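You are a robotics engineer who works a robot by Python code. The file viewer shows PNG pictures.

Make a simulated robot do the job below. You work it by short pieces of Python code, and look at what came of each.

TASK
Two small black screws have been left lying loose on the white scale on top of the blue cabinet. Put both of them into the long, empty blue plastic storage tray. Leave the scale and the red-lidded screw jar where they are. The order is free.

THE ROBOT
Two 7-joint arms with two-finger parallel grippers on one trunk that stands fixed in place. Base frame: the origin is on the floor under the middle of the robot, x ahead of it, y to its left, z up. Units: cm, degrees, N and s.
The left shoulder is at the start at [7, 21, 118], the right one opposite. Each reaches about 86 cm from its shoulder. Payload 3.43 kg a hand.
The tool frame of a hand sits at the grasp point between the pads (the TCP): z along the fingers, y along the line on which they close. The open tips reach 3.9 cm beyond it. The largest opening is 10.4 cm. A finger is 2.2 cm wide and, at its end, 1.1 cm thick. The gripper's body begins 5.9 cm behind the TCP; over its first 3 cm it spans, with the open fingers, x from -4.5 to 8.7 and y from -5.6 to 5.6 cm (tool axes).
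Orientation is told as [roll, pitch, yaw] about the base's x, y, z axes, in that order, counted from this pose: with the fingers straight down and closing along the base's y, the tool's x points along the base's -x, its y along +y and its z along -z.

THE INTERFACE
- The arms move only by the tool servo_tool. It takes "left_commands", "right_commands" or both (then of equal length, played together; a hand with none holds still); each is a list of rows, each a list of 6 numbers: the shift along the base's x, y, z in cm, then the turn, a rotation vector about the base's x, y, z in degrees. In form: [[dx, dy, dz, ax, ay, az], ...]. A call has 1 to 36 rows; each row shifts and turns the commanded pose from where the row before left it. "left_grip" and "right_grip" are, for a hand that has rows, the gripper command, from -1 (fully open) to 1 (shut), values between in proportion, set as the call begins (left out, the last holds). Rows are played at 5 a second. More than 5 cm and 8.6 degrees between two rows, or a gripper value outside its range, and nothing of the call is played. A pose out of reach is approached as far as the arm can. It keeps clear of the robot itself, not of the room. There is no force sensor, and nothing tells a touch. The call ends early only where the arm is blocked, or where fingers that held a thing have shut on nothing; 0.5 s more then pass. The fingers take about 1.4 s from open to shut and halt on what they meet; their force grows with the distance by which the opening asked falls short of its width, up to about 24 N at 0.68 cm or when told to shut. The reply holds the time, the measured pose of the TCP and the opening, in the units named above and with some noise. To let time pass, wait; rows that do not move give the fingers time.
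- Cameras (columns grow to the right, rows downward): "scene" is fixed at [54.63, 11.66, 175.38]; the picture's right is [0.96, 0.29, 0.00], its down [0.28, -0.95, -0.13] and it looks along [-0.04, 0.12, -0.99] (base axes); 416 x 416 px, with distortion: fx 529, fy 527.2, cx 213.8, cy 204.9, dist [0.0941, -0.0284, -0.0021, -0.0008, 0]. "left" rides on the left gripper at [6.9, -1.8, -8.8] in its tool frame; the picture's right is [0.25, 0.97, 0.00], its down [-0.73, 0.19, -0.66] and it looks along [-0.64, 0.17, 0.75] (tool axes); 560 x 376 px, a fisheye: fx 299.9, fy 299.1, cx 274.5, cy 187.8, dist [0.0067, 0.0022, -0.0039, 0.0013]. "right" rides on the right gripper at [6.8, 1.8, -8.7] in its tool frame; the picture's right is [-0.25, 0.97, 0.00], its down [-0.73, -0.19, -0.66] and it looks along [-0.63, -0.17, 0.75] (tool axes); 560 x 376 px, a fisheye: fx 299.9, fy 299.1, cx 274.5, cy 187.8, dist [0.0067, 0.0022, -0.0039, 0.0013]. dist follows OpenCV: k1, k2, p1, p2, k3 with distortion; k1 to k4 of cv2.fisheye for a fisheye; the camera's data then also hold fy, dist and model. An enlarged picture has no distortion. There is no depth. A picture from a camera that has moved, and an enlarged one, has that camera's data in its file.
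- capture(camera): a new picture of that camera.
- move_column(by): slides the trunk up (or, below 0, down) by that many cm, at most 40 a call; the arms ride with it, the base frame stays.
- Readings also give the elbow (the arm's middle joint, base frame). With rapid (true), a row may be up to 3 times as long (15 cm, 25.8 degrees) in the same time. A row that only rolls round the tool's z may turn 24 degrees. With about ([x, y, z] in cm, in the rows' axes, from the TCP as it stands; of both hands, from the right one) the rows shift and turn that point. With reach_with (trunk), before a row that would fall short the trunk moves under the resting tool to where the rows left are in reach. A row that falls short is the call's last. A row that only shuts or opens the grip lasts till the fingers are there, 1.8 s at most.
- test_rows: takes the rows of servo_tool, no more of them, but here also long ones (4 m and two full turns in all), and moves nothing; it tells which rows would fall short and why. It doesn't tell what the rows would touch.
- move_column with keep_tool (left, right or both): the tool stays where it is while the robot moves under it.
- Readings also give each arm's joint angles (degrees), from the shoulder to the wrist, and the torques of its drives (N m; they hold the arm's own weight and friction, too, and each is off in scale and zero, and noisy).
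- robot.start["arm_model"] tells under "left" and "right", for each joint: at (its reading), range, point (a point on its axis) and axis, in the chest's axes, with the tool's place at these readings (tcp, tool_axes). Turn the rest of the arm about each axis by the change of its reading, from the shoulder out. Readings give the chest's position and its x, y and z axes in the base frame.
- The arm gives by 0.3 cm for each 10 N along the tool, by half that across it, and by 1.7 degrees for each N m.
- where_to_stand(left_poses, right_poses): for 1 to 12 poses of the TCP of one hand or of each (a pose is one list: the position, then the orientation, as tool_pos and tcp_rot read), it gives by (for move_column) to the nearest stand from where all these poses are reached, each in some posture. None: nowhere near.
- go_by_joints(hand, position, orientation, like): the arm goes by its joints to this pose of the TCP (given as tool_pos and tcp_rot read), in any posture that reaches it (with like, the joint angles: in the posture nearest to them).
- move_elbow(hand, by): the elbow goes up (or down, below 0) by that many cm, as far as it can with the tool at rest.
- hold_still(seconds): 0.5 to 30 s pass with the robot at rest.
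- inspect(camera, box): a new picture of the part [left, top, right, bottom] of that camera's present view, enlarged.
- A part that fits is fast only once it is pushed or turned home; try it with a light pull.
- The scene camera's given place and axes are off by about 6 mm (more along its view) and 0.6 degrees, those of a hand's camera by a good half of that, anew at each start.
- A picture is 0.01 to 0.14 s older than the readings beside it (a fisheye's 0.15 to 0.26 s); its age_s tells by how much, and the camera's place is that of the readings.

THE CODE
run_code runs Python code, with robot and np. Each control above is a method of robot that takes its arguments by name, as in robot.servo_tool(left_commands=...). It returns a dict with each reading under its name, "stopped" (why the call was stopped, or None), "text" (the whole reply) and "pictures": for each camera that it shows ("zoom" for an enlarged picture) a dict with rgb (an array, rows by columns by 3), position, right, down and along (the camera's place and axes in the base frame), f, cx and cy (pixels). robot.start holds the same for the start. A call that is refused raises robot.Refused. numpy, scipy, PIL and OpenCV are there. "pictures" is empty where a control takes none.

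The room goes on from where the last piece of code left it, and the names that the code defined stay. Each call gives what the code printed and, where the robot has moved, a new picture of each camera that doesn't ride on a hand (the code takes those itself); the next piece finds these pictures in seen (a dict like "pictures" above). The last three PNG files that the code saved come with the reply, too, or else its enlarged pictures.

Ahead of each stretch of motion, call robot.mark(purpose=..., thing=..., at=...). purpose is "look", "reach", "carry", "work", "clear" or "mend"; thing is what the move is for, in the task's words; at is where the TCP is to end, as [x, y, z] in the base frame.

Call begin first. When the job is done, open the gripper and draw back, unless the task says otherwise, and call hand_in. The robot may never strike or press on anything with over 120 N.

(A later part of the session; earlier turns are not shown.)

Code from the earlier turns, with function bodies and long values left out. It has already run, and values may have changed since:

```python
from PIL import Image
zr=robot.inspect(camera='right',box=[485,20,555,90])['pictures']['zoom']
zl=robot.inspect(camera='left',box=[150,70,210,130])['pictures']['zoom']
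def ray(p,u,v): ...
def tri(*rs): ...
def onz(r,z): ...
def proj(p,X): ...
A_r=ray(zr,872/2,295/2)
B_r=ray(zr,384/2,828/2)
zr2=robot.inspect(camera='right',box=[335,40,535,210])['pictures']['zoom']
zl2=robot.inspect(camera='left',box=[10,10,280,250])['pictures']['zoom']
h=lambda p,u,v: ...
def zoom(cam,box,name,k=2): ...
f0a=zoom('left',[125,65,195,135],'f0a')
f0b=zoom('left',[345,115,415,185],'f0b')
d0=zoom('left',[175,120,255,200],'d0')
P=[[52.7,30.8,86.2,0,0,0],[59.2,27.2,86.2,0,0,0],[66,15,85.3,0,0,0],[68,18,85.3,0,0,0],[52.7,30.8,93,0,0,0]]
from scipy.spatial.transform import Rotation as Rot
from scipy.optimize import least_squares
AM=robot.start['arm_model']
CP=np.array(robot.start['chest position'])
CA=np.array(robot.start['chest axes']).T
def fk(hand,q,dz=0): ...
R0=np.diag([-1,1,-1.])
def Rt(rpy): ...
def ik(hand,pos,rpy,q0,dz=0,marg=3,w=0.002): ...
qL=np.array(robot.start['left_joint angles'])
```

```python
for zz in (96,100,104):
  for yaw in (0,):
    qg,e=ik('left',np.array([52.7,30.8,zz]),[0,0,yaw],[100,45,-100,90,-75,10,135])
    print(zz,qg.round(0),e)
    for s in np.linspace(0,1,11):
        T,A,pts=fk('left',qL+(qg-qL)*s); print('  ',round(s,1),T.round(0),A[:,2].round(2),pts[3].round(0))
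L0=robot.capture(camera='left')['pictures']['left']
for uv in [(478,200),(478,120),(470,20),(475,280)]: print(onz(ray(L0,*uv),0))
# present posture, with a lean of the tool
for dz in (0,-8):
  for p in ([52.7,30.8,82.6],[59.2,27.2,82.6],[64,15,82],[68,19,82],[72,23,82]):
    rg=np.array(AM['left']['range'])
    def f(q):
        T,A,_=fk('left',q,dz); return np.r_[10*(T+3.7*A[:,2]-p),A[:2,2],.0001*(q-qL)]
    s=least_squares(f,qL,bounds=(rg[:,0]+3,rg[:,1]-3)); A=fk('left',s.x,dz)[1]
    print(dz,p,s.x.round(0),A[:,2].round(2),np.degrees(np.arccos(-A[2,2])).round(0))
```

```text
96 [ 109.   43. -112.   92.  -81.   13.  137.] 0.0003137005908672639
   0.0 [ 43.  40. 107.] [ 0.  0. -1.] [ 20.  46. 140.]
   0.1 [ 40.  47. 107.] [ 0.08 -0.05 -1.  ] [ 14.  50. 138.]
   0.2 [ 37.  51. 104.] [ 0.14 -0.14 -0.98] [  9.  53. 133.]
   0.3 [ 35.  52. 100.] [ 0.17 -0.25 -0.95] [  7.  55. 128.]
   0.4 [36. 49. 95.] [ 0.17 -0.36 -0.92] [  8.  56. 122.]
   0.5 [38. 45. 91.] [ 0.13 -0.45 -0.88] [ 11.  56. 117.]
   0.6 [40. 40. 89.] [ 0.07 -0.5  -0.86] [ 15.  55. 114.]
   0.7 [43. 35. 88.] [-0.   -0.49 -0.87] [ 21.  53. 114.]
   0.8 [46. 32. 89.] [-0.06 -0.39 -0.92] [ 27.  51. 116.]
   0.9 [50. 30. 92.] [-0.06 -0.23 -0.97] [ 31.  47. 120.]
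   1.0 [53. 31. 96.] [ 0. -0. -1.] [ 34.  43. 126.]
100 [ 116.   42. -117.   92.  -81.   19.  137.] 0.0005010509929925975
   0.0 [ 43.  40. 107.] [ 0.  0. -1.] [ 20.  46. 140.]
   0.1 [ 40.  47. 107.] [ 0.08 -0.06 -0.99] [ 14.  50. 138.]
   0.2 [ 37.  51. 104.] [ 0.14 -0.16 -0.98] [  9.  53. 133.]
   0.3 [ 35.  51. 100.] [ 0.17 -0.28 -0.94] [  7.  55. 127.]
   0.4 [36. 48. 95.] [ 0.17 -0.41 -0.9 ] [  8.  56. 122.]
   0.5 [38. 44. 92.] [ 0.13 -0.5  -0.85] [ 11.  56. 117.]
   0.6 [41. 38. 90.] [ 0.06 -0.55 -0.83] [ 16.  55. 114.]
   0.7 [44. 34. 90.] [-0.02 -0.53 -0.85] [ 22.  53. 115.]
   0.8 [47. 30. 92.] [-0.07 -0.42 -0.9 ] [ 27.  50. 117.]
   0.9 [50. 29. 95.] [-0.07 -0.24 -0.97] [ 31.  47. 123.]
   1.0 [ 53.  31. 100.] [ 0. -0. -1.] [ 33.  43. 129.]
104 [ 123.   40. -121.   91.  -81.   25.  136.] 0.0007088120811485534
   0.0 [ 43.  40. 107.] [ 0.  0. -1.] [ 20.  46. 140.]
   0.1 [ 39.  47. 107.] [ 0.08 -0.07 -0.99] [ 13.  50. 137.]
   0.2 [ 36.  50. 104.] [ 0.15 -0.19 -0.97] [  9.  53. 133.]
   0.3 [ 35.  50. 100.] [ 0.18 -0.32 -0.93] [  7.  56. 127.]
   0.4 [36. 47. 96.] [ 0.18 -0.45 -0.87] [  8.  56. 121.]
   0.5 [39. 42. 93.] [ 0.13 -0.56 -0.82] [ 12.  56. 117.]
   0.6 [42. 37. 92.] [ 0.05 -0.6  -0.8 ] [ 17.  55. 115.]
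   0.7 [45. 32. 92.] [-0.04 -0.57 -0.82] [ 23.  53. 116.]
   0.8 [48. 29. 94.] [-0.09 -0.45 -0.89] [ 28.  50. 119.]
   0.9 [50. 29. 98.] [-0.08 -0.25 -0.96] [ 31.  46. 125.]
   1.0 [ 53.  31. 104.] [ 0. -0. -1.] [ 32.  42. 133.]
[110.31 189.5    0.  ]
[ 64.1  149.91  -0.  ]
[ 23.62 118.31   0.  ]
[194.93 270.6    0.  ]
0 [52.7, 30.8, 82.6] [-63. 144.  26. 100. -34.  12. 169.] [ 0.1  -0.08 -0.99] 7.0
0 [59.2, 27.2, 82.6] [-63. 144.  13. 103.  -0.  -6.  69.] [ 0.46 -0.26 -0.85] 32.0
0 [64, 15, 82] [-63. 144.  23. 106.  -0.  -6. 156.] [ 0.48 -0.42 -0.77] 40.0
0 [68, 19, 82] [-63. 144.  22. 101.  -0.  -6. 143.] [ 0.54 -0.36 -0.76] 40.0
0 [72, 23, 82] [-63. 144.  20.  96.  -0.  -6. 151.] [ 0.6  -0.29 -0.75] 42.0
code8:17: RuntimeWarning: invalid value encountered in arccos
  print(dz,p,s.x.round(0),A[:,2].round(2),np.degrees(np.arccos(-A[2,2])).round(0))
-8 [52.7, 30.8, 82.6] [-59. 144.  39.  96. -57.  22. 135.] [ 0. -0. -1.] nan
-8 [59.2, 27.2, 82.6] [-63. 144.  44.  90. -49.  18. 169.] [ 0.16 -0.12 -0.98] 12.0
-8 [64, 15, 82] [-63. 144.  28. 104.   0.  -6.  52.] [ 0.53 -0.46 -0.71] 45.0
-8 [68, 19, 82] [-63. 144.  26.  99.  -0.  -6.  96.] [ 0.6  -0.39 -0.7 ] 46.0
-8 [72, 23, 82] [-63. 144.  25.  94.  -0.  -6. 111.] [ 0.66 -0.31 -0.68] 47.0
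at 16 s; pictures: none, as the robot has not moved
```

```python
qg,e=ik('left',np.array([52.7,30.8,106]),[0,0,0],[123,40,-121,91,-75,25,136],marg=6);print(qg,e)
robot.mark(purpose='reach',thing='first small black screw on the scale',at=[52.7,30.8,86.3])
try:
    r=robot.go_by_joints(hand='left',position=[52.7,30.8,106],orientation=[0,0,0],like=[float(x) for x in qg.round(1)])
    print(r['text'])
    L1=robot.capture(camera='left')['pictures']['left'];Image.fromarray(L1['rgb']).save('L1.png')
except robot.Refused as ex: print('refused',ex)
```

```text
[ 128.44   37.37 -127.42   90.55  -78.     29.49  136.34] 0.00021439000681422124
clock: 22.3
left_tool_pos: [52.67, 30.87, 106.04]
left_tcp_rot: [0.0, 0.1, 0.1]
left_gripper_width: 10.41
left_joint angles: [128.9, 38.1, -126.5, 92.0, -78.8, 29.1, 137.2]
left_joint torques: [17.39, -3.07, 7.14, -3.3, 0.05, -0.21, 0.18]
left_elbow: [30.99, 40.84, 135.5]
right_tool_pos: [51.37, -1.69, 103.06]
right_tcp_rot: [-0.1, 0.0, 0.0]
right_gripper_width: 10.39
right_joint angles: [112.7, 6.9, -100.5, 86.6, -83.8, 22.8, 168.9]
right_joint torques: [20.35, -0.04, 8.05, -4.17, 0.37, -0.09, 0.16]
right_elbow: [40.17, -22.4, 131.33]
trunk travel left (down, up): [-67.5, 26.5]
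chest position: [0.55, 0.2, 118.01]
chest axes: [[1.0, 0.0, -0.0044], [0.0, 1.0, -0.0012], [0.0044, 0.0012, 1.0]]
at 23 s; pictures: scene, L1.png
```

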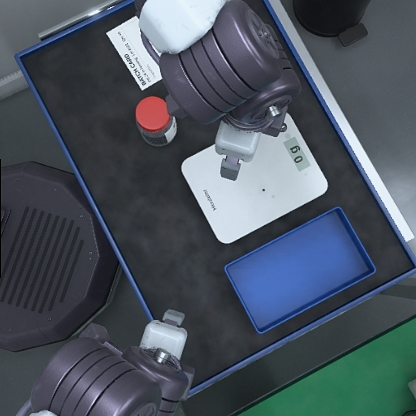

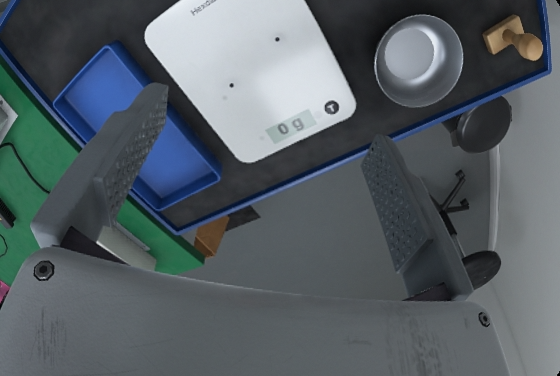

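```python
r1=r
s1=zoom('left',[218,25,293,100],'s1')
d1=zoom('left',[260,80,345,165],'d1')
t1=zoom('left',[45,35,230,220],'t1')
print(robot.test_rows(left_commands=[[0,0,-16,0,0,0],[0,0,-3.8,0,0,0],[0,0,4,0,0,0],[12.3,-16.5,0,0,0,0],[0,0,-5,0,0,0],[0,0,5,0,0,0],[-5.8,13,0,0,0,0],[0,0,-4,0,0,0],[0,0,4,0,0,0],[7.5,-10,0,0,0,0],[0,0,-5,0,0,0],[0,0,8,0,0,0]])['text'])
```

```text
every row is in reach
at 23 s; pictures: scene, s1.png, d1.png, t1.png
```

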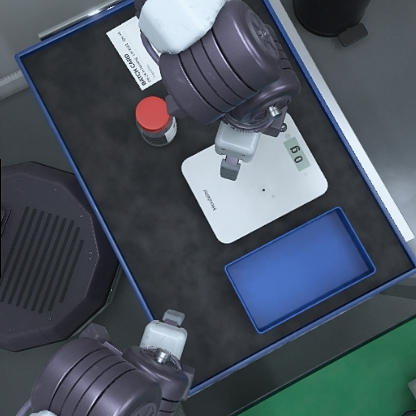

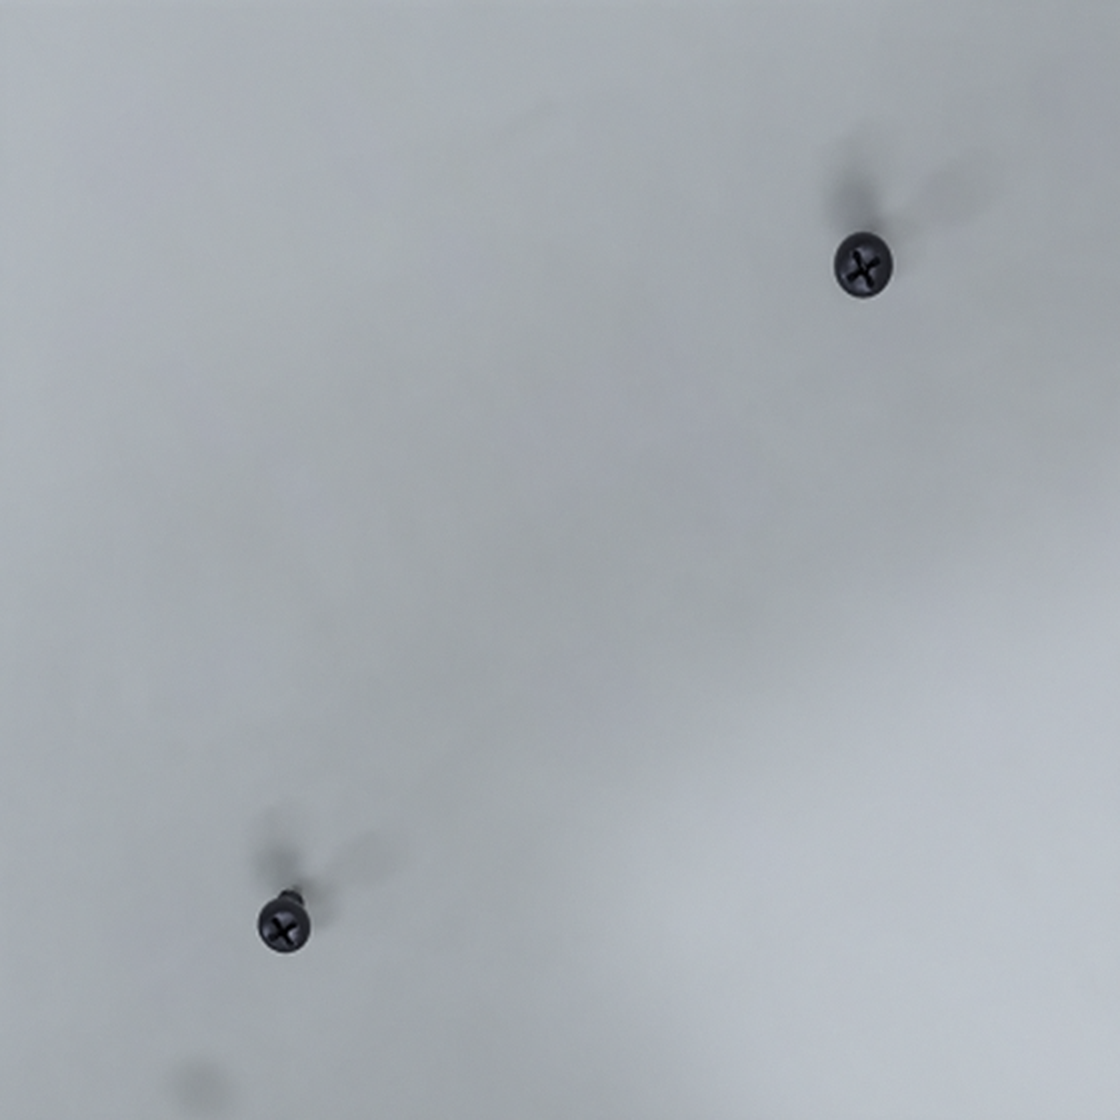

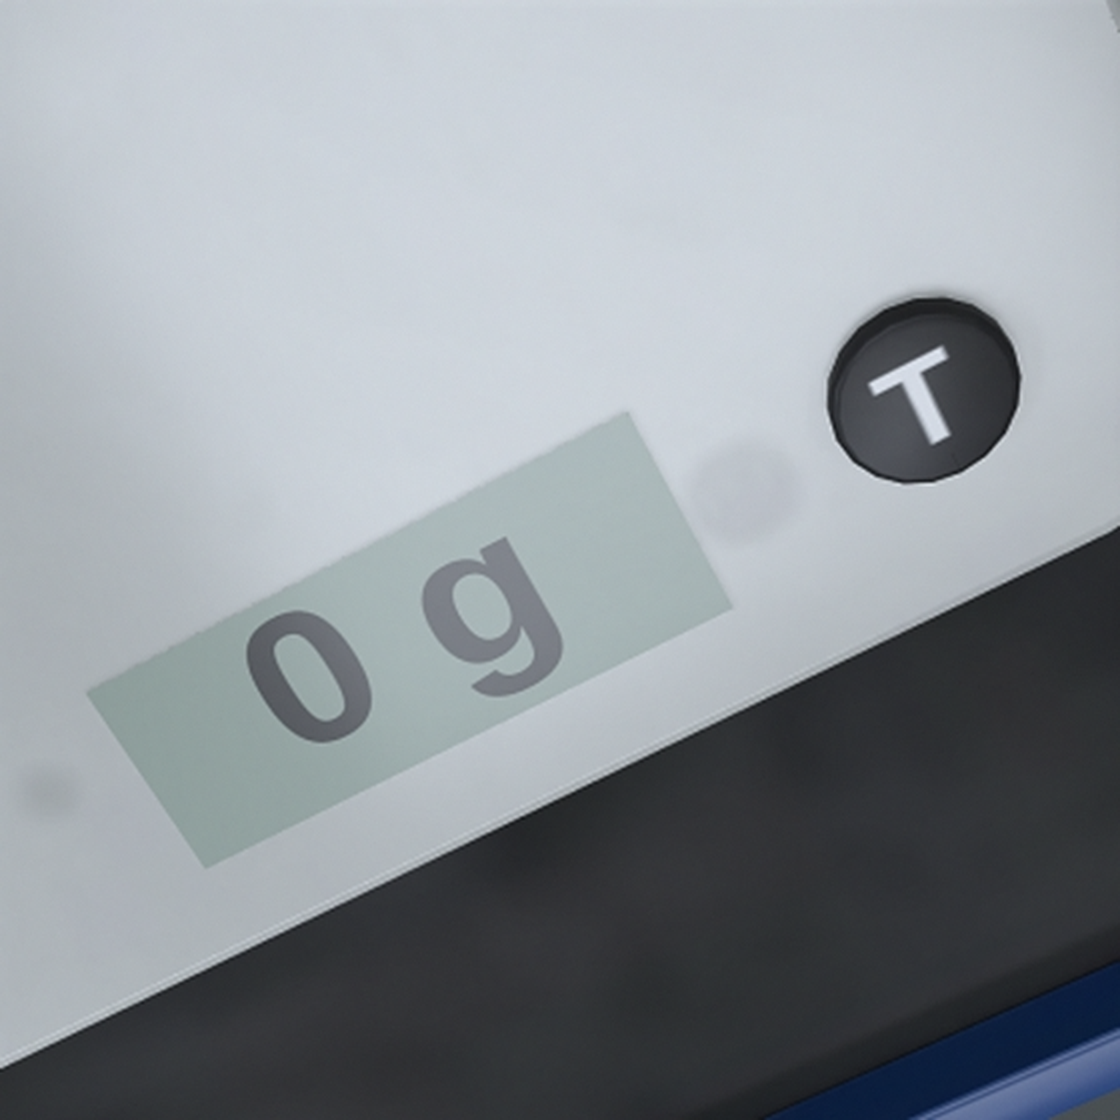

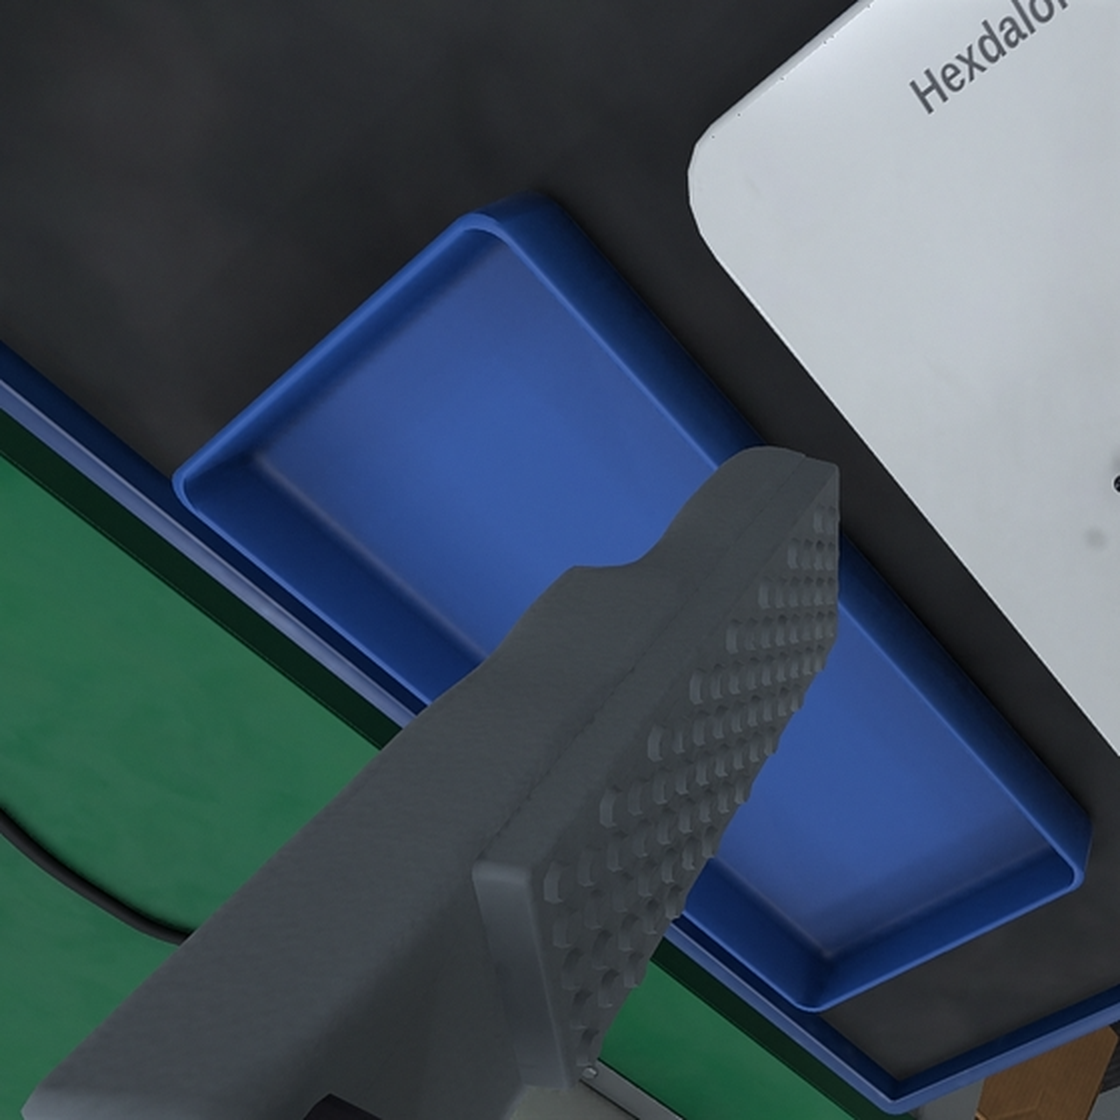

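```python
A0=h(zl,580,564);A1=h(s1,863,264.5);B1=h(s1,284,925.5)
print('A',tri(A0,A1),tri(A0,A1,A_r),'B',tri(B1,B_r))
D0=[(167,721),(317,872),(627,481),(765,646)];D1=[(86,691),(206,868),(628,410),(734,607)]
for a,b in zip(D0,D1): print(tri(h(d0,*a),h(d1,*b)))
print('H',tri(h(zl2,630,512),h(t1,927,114)))
print('tray',tri(h(zl2,397,565),h(t1,474,219)),tri(h(zl2,258,688),h(t1,177,485)),tri(h(zl2,787,884),h(t1,1081,881)),tri(h(zl2,650,948),h(t1,810,1009)))
print('floor corner',tri(h(zl2,303,680),h(t1,255,460)))
def totool(ry,pos,rpy):
    R=Rt(rpy);return R.T@(ry[0]-pos),R.T@ry[1]
def ony(ry,y):
    o,d=ry;return (o+d*(y-o[1])/d[1]).round(2)
p0=np.array(robot.start['left_tool_pos']);e0=robot.start['left_tcp_rot']
for p,uv,y in ((f0a,(718,405),-5.2),(f0a,(713,937),-5.2),(f0b,(493,354),5.2),(f0b,(227,810),5.2)):
    print(ony(totool(h(p,*uv),p0,e0),y))
```

```text
A (array([52.55, 30.94, 83.39]), [0.07, 0.07]) (array([52.73, 30.87, 82.74]), [0.14, 0.16, 0.11]) B (array([59.17, 27.41, 82.59]), [0.12, 0.12])
(array([63.96, 32.46, 82.82]), [0.07, 0.07])
(array([65.67, 34.15, 82.81]), [0.07, 0.07])
(array([59.78, 36.72, 82.73]), [0.06, 0.06])
(array([61.44, 38.39, 82.79]), [0.08, 0.08])
H (array([51.9 , 21.82, 83.05]), [0.07, 0.07])
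tray (array([56.5 , 12.07, 83.7 ]), [0.03, 0.03]) (array([65.35,  3.12, 83.37]), [0.06, 0.06]) (array([72.12, 28.23, 84.11]), [0.08, 0.08]) (array([80.91, 19.43, 83.83]), [0.12, 0.12])
floor corner (array([64.03,  5.57, 83.58]), [0.05, 0.05])
[ 1.42 -5.2   2.95]
[-0.54 -5.2   2.95]
[0.84 5.2  4.24]
[-1.35  5.2   4.3 ]
at 23 s; pictures: none, as the robot has not moved
```

```python
cmd=np.array([52.7,30.8,106.0])
def ease(n):
    s=np.linspace(0,1,n+1);return 0.5-0.5*np.cos(np.pi*s)
def goto(p,n,grip=None):
    global cmd
    p=np.array(p,float);d=p-cmd
    rows=[[*(d*k).round(4).tolist(),0,0,0] for k in np.diff(ease(n))]
    kw={} if grip is None else {'left_grip':grip}
    r=robot.servo_tool(left_commands=rows,**kw);cmd=p
    print(r['stopped'],r['left_tool_pos'],r['left_tcp_rot'],r['left_gripper_width'],r['left_joint angles'],r['left_joint torques'],r['chest position'])
    return r
r2=goto([52.65,30.7,89.8],10,0.55)
L2=robot.capture(camera='left')['pictures']['left'];Image.fromarray(L2['rgb']).resize((1120,752),Image.LANCZOS).save('L2.png')
s2=zoom('left',[220,70,330,180],'s2')
u,v=proj(L2,[59.15,27.4,82.8]);b2=zoom('left',[u-35,v-35,u+35,v+35],'b2')
```

```text
None [52.65, 30.68, 89.81] [0.0, -0.1, 0.1] 2.32 [108.6, 41.5, -124.5, 94.5, -66.9, 11.8, 141.4] [17.28, -1.26, 7.1, -2.34, 0.07, -0.21, 0.14] [0.56, 0.2, 117.99]
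at 25 s; pictures: scene, L2.png, s2.png, b2.png
```

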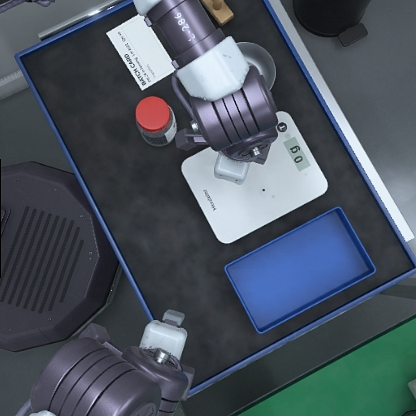

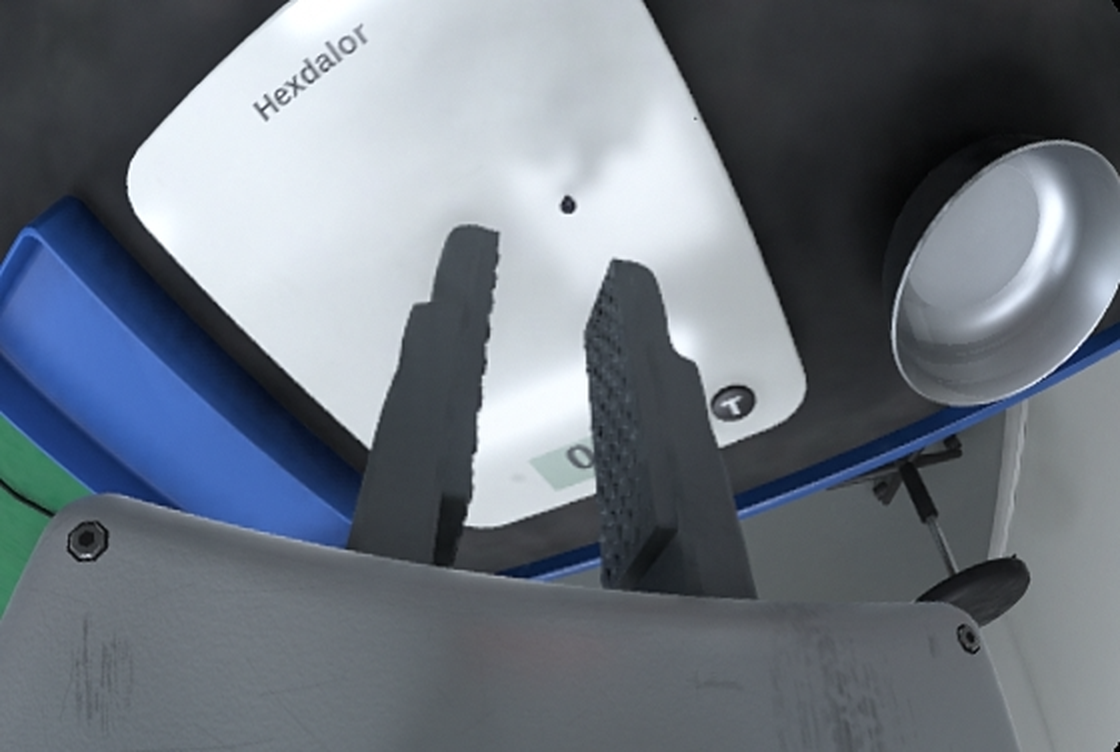

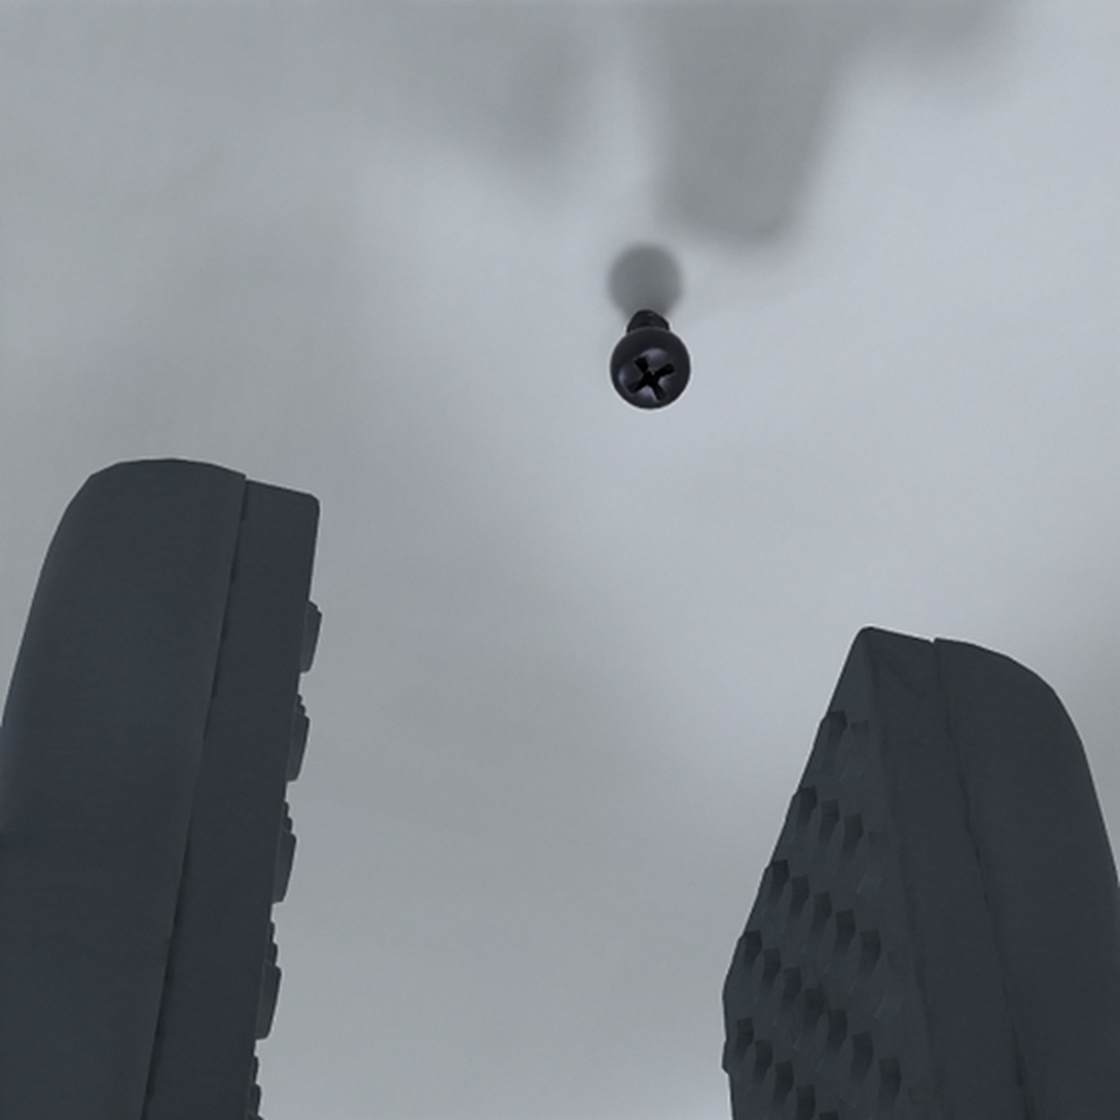

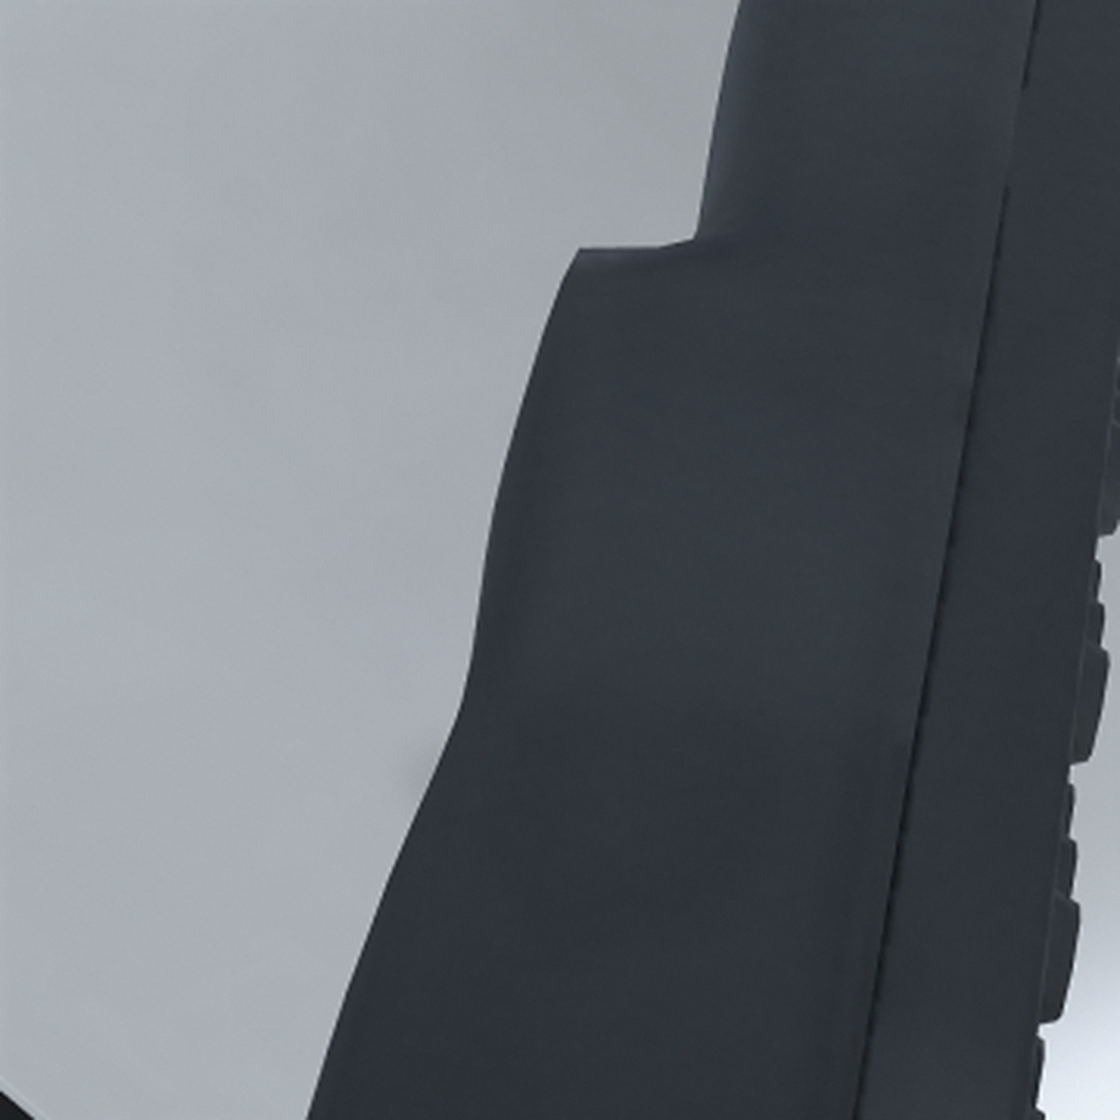

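```python
d2=zoom('left',[255,160,390,260],'d2')
h2=zoom('left',[0,0,195,135],'h2')
u,v=proj(robot.capture(camera='right')['pictures']['right'],[52.65,30.7,84.3]);print(u,v)
rr2=zoom('right',[495,5,559,69],'rr2')
```

```text
551.6521123955827 32.07575152896274
at 25 s; pictures: d2.png, h2.png, rr2.png
```

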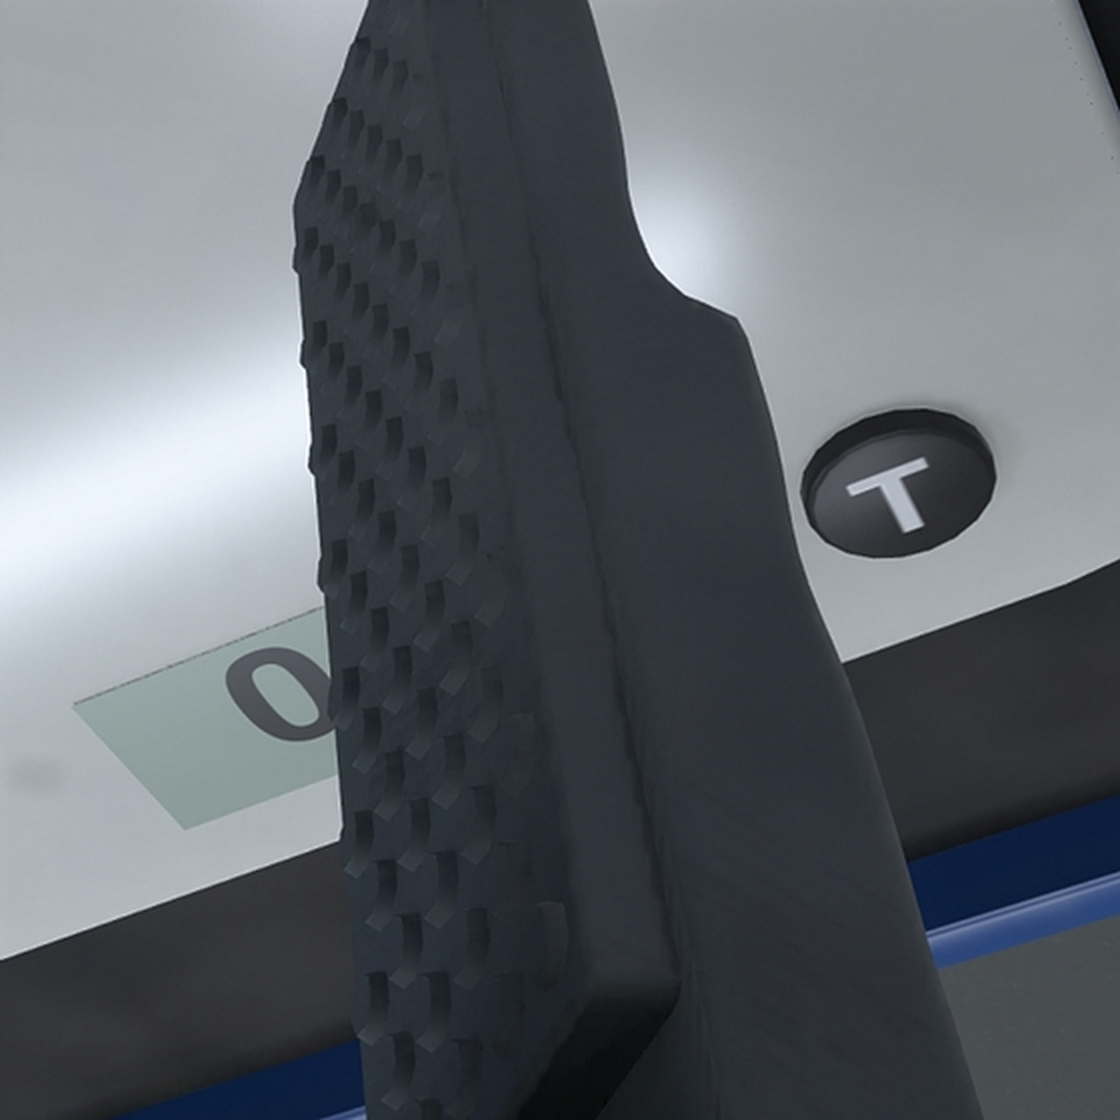

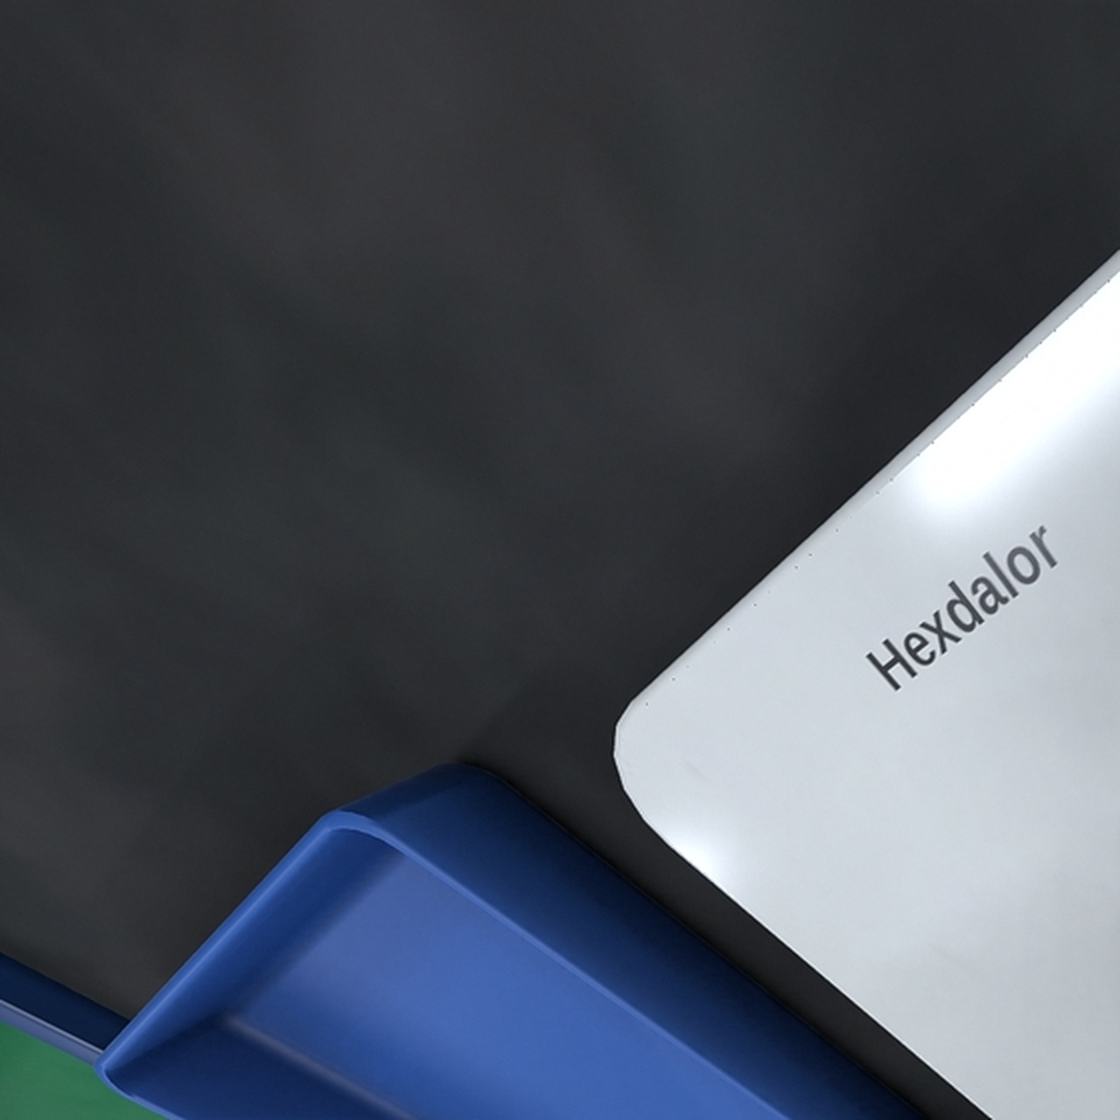

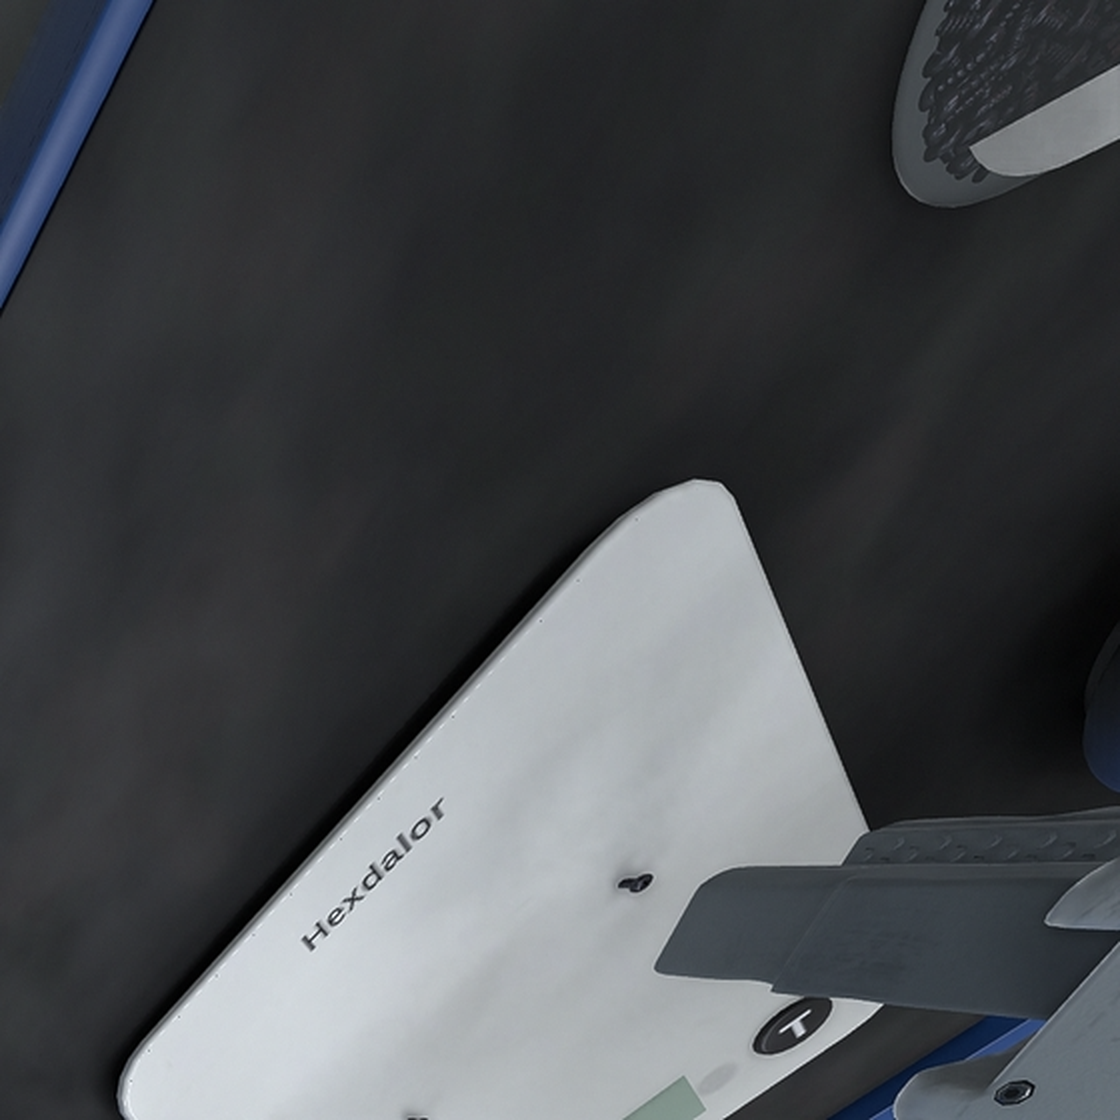

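```python
def cdir(p,u,v):
    u=(u+.5)/2-.5;v=(v+.5)/2-.5
    d=np.array([(u-p['cx'])/p['f'],(v-p['cy'])/p['f'],1]);return d/np.linalg.norm(d)
def camR(p): return Rot.from_matrix(np.array([p['right'],p['down'],p['along']]).T).as_matrix()
for p in (zl,zl2,d0,f0a,s1,d1,t1,s2,d2,h2): print(p['position'],p['along'].round(4).tolist())
ST=[(zl,p0,e0),(s1,np.array(r1['left_tool_pos']),r1['left_tcp_rot']),(s2,np.array(r2['left_tool_pos']),r2['left_tcp_rot'])]
Mt=np.mean([Rt(e).T@(p['position']-t) for p,t,e in ST],0);MR=Rot.from_matrix([Rt(e).T@camR(p) for p,t,e in ST]).mean().as_matrix()
print(Mt)
OBS={'A':[(0,cdir(zl,580,564)),(1,cdir(s1,863,264.5)),(2,cdir(s2,650,368)),('r',cdir(zr,870,295))],
'B':[(1,cdir(s1,284,925.5)),('r',cdir(zr,383,828))],
'D0':[(0,cdir(d0,*D0[0])),(1,cdir(d1,*D1[0])),(2,cdir(d2,73,706)),('r',cdir(zr,543,1024))],
'D1':[(0,cdir(d0,*D0[1])),(1,cdir(d1,*D1[1])),(2,cdir(d2,185,830)),('r',cdir(zr,598,1083))],
'D2':[(0,cdir(d0,*D0[2])),(1,cdir(d1,*D1[2])),('r',cdir(zr,964,719))],
'D3':[(0,cdir(d0,*D0[3])),(1,cdir(d1,*D1[3])),('r',cdir(zr,1014,795))],
'T':[(0,cdir(d0,916,511)),(1,cdir(d1,940,441)),(2,cdir(d2,913,530))],
'H':[(0,cdir(zl2,631,511)),(1,cdir(t1,928,113)),(2,cdir(h2,896,689)),('r',cdir(zr,146,443))],
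'C1':[(0,cdir(zl2,397,565)),(1,cdir(t1,474,219)),(2,cdir(h2,343,819)),('r',cdir(zr2,350,438))],
'C2':[(0,cdir(zl2,258,688)),(1,cdir(t1,177,485)),(2,cdir(h2,100,1073)),('r',cdir(zr2,55,770))]}
FO=[(cdir(f0a,718,405),1,-10.41/2),(cdir(f0a,713,937),-1,-10.41/2),(cdir(f0b,493,354),1,10.41/2),(cdir(f0b,227,810),-1,10.41/2),
(cdir(s2,321,496),1,-1.16),(cdir(s2,862,624),1,1.16),(cdir(s2,721,992),-1,1.16)]
FLAT=['D0','D1','D2','D3','H']
def ba(verbose=True):
    names=list(OBS);ns=len(ST)
    def unpack(x): return x[:3],x[3:6],x[6:9],x[9:12],x[12:16],x[16:16+6*ns].reshape(ns,6),x[16+6*ns:].reshape(-1,3)
    def f(x):
        dt,dr,rt,rrot,fg,sp,P=unpack(x);dR=Rot.from_rotvec(np.radians(dr)).as_matrix();res=[]
        for n,X in zip(names,P):
            for s,d in OBS[n]:
                if s=='r': o=zr['position']+rt;R=camR(zr)@Rot.from_rotvec(np.radians(rrot)).as_matrix()
                else:
                    p,t,e=ST[s];o=p['position']+Rt(e)@dt+sp[s,:3];R=Rot.from_rotvec(np.radians(sp[s,3:])).as_matrix()@camR(p)@dR
                v=X-o;res+=list(np.cross(v/np.linalg.norm(v),R@d)/(0.002 if n[0]=='C' else 0.0007))
            if n in FLAT: res.append((X[2]-fg[3])/0.03)
        for d,sx,y in FO:
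            v=np.array([sx*fg[0],y+np.sign(y)*fg[1],fg[2]])-(Mt+dt);res+=list(np.cross(v/np.linalg.norm(v),MR@dR@d)/0.001)
        return np.r_[res,dt/.25,dr/.3,rt/.25,rrot/.3,(fg[0]-1.08)/.05,(fg[1]-.03)/.05,(fg[2]-3.87)/.05,(sp[:,:3]/.03).ravel(),(sp[:,3:]/.07).ravel()]
    x0=np.r_[np.zeros(12),1.08,.03,3.87,82.3,np.zeros(6*ns),np.tile([58,28,82.5],len(names))]
    s=least_squares(f,x0);u=unpack(s.x);sd=unpack(np.sqrt(np.diag(np.linalg.inv(s.jac.T@s.jac))))
    print('cost',s.cost,len(s.fun)-len(x0));print('dt',u[0],'dr',u[1],'right',u[2],u[3],'finger,ztop',u[4],sd[4]);print(u[5])
    for n,X,e in zip(names,u[6],sd[6]): print(n,X.round(2),e.round(2))
    return u,dict(zip(names,u[6]))
U,PT=ba()
```

```text
[ 36.37  38.39 115.51] [0.6327, 0.1641, -0.7568]
[ 36.37  38.39 115.51] [0.6327, 0.164, -0.7568]
[ 36.37  38.39 115.51] [0.6327, 0.164, -0.7568]
[ 36.37  38.39 115.51] [0.6327, 0.164, -0.7568]
[ 45.84  28.86 114.91] [0.634, 0.1669, -0.755]
[ 45.84  28.86 114.91] [0.634, 0.1669, -0.755]
[ 45.84  28.86 114.91] [0.634, 0.1669, -0.755]
[45.88 28.71 98.52] [0.6366, 0.1658, -0.7532]
[45.88 28.71 98.52] [0.6366, 0.1658, -0.7532]
[45.88 28.71 98.52] [0.6366, 0.1658, -0.7532]
[ 6.82 -1.95 -8.82]
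cost 2180.566233709934 100
dt [ 0.63 -0.2  -0.32] dr [-0.15  1.2  -0.39] right [-0.42 -0.29  0.45] [0.06 0.83 0.15] finger,ztop [ 1.06  0.26  3.9  82.65] [0.01 0.01 0.05 0.1 ]
[[-0.03 -0.    0.01 -0.02  0.04 -0.06]
 [ 0.04 -0.02 -0.05 -0.06 -0.05 -0.06]
 [ 0.    0.03  0.03  0.    0.01  0.07]]
A [52.12 31.24 83.2 ] [0.05 0.04 0.1 ]
B [58.6  27.77 83.17] [0.06 0.05 0.11]
D0 [63.66 33.02 82.64] [0.07 0.05 0.1 ]
D1 [65.36 34.76 82.65] [0.08 0.05 0.1 ]
D2 [59.33 37.26 82.64] [0.06 0.05 0.1 ]
D3 [61.01 38.99 82.65] [0.07 0.05 0.1 ]
T [58.68 40.15 82.96] [0.07 0.05 0.1 ]
H [51.6  22.02 82.65] [0.05 0.05 0.1 ]
C1 [56.18 12.58 83.86] [0.07 0.08 0.12]
C2 [65.12  3.92 83.62] [0.12 0.12 0.15]
at 25 s; pictures: none, as the robot has not moved
```

```python
FOall=FO
FO=[];U,PT=ba()
FO=FOall[:4];U,PT=ba()
dt,dr=U[0],U[1];dR=Rot.from_rotvec(np.radians(dr)).as_matrix()
for d,sx,y in FOall:
    o=Mt+dt;v=MR@dR@d
    print(sx,y,'on x',o+v*(sx*1.06-o[0])/v[0])
```

```text
cost 20.316163575761024 79
dt [-0.03  0.14  0.19] dr [-0.17  0.47 -0.12] right [-0.03 -0.14  0.19] [0.06 0.32 0.41] finger,ztop [ 1.08  0.03  3.87 82.16] [0.05 0.05 0.05 0.21]
[[-0.02  0.03 -0.    0.11  0.01  0.01]
 [ 0.02 -0.01 -0.04 -0.04 -0.02 -0.04]
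 [-0.   -0.02  0.03 -0.06 -0.    0.04]]
A [52.82 31.33 82.73] [0.2  0.19 0.21]
B [59.28 27.78 82.69] [0.2  0.2  0.21]
D0 [64.39 32.97 82.16] [0.21 0.2  0.21]
D1 [66.1  34.68 82.17] [0.21 0.2  0.21]
D2 [60.09 37.25 82.16] [0.21 0.2  0.21]
D3 [61.79 38.96 82.17] [0.21 0.2  0.21]
T [59.5  40.15 82.42] [0.21 0.2  0.21]
H [52.21 22.1  82.17] [0.19 0.19 0.21]
C1 [56.71 12.57 83.43] [0.2  0.19 0.22]
C2 [65.57  3.79 83.27] [0.22 0.21 0.25]
cost 22.2585811562345 91
dt [0.09 0.15 0.05] dr [-0.21  0.42  0.04] right [-0.18 -0.14  0.28] [0.11 0.28 0.56] finger,ztop [ 1.05 -0.    3.88 82.3 ] [0.01 0.04 0.05 0.13]
[[-0.01  0.04  0.    0.11 -0.    0.03]
 [ 0.02 -0.02 -0.04 -0.05 -0.01 -0.04]
 [-0.01 -0.02  0.03 -0.06  0.01  0.05]]
A [52.71 31.34 82.87] [0.07 0.04 0.13]
B [59.17 27.78 82.82] [0.08 0.05 0.14]
D0 [64.29 32.95 82.3 ] [0.09 0.05 0.13]
D1 [66.   34.66 82.31] [0.1  0.05 0.13]
D2 [60.   37.25 82.3 ] [0.08 0.05 0.13]
D3 [61.7  38.95 82.31] [0.09 0.06 0.13]
T [59.41 40.15 82.57] [0.08 0.05 0.13]
H [52.08 22.11 82.3 ] [0.07 0.05 0.13]
C1 [56.55 12.58 83.55] [0.09 0.08 0.15]
C2 [65.38  3.78 83.38] [0.13 0.12 0.17]
1 -5.205 on x [ 1.06 -5.2   3.85]
-1 -5.205 on x [-1.06 -5.2   3.89]
1 5.205 on x [1.06 5.2  3.87]
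-1 5.205 on x [-1.06  5.21  3.91]
1 -1.16 on x [ 1.06 -1.24  2.41]
1 1.16 on x [1.06 1.22 2.42]
-1 1.16 on x [-1.06  1.21  2.42]
at 25 s; pictures: none, as the robot has not moved
```

```python
FO=FOall
def ba():
    names=list(OBS);ns=len(ST)
    def unpack(x): return x[:3],x[3:6],x[6:9],x[9:12],x[12:17],x[17:17+6*ns].reshape(ns,6),x[17+6*ns:].reshape(-1,3)
    def f(x):
        dt,dr,rt,rrot,fg,sp,P=unpack(x);dR=Rot.from_rotvec(np.radians(dr)).as_matrix();res=[]
        for n,X in zip(names,P):
            for s,d in OBS[n]:
                if s=='r': o=zr['position']+rt;R=camR(zr)@Rot.from_rotvec(np.radians(rrot)).as_matrix()
                else:
                    p,t,e=ST[s];o=p['position']+Rt(e)@dt+sp[s,:3];R=Rot.from_rotvec(np.radians(sp[s,3:])).as_matrix()@camR(p)@dR
                v=X-o;res+=list(np.cross(v/np.linalg.norm(v),R@d)/(0.002 if n[0]=='C' else 0.0007))
            if n in FLAT: res.append((X[2]-fg[3])/0.03)
        for d,sx,y in FO:
            v=np.array([sx*fg[0],y+np.sign(y)*fg[1],fg[2]-fg[4]*(5.205-abs(y))])-(Mt+dt);res+=list(np.cross(v/np.linalg.norm(v),MR@dR@d)/0.001)
        return np.r_[res,dt/.25,dr/.3,rt/.25,rrot/.3,(fg[0]-1.08)/.05,(fg[1]-.03)/.05,(fg[2]-3.87)/.05,(sp[:,:3]/.04).ravel(),(sp[:,3:]/.08).ravel()]
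    x0=np.r_[np.zeros(12),1.08,.03,3.87,82.3,.36,np.zeros(6*ns),np.tile([58,28,82.5],len(names))]
    s=least_squares(f,x0);u=unpack(s.x);sd=unpack(np.sqrt(np.diag(np.linalg.inv(s.jac.T@s.jac))))
    print('cost',s.cost,len(s.fun)-len(x0));print('dt',u[0],'dr',u[1],'right',u[2],u[3],'finger,ztop,slope',u[4].round(3).tolist(),sd[4])
    for n,X,e in zip(names,u[6],sd[6]): print(n,X.round(2),e.round(2))
    return u,dict(zip(names,u[6]))
U,PT=ba()
tipz=lambda w:U[4][2]-U[4][4]*(10.41-w)/2
print(tipz(2.32),tipz(1.35),tipz(.45))
def rray(p,u,v): return p['position']+U[2],camR(p)@Rot.from_rotvec(np.radians(U[3])).as_matrix()@cdir(p,u,v)
print('screw',ony(rray(rr2,640,883),31.34),'tip corners',ony(rray(rr2,653,968),30.68-1.6),ony(rray(rr2,712,869),30.68-1.6), 'far finger',ony(rray(rr2,872,828),30.68+1.22))
print('head dia',80/2/s2['f']*((PT['A']-s2['position'])@s2['along']))
print('foot',ony(rray(zr,826,297),31.34),'top',ony(rray(zr,879,295),31.34),ony(rray(zr,870,295),31.34))
```

```text
cost 22.641927376795397 99
dt [ 0.18  0.14 -0.13] dr [-0.16  0.36  0.02] right [-0.28 -0.16  0.4 ] [0.11 0.33 0.58] finger,ztop,slope [1.071, 0.079, 3.891, 82.495, 0.367] [0.01 0.01 0.05 0.11 0.01]
A [52.6  31.3  83.05] [0.06 0.04 0.11]
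B [59.05 27.74 83.01] [0.07 0.05 0.12]
D0 [64.16 32.9  82.49] [0.08 0.05 0.11]
D1 [65.88 34.61 82.5 ] [0.09 0.06 0.11]
D2 [59.88 37.2  82.49] [0.07 0.05 0.11]
D3 [61.58 38.9  82.5 ] [0.08 0.06 0.11]
T [59.3  40.1  82.75] [0.07 0.06 0.11]
H [51.97 22.07 82.5 ] [0.05 0.05 0.11]
C1 [56.43 12.55 83.76] [0.08 0.09 0.13]
C2 [65.22  3.77 83.62] [0.12 0.12 0.15]
2.4062752136938945 2.228241813870037 2.0630561851674885
screw [52.62 31.34 82.98] tip corners [54.02 29.08 86.63] [51.71 29.08 86.71] far finger [51.63 31.9  87.33]
head dia 0.4605267333300414
foot [52.65 31.34 82.43] top [52.63 31.34 83.13] [52.63 31.34 83.01]
at 25 s; pictures: none, as the robot has not moved
```

```python
robot.mark(purpose='reach',thing='first small black screw on the scale',at=[52.6,31.3,84.8])
r3=goto([52.6,31.3,85.6],6,0.73)
s3=zoom('left',[235,95,315,175],'s3')
rr3=zoom('right',[505,25,545,65],'rr3')
```

```text
None [52.58, 31.29, 85.6] [-0.1, 0.0, 0.1] 1.43 [103.0, 41.6, -124.8, 92.1, -63.4, 8.5, 139.6] [17.28, 0.13, 6.91, -1.85, 0.09, -0.16, 0.12] [0.56, 0.22, 117.99]
at 27 s; pictures: scene, s3.png, rr3.png
```

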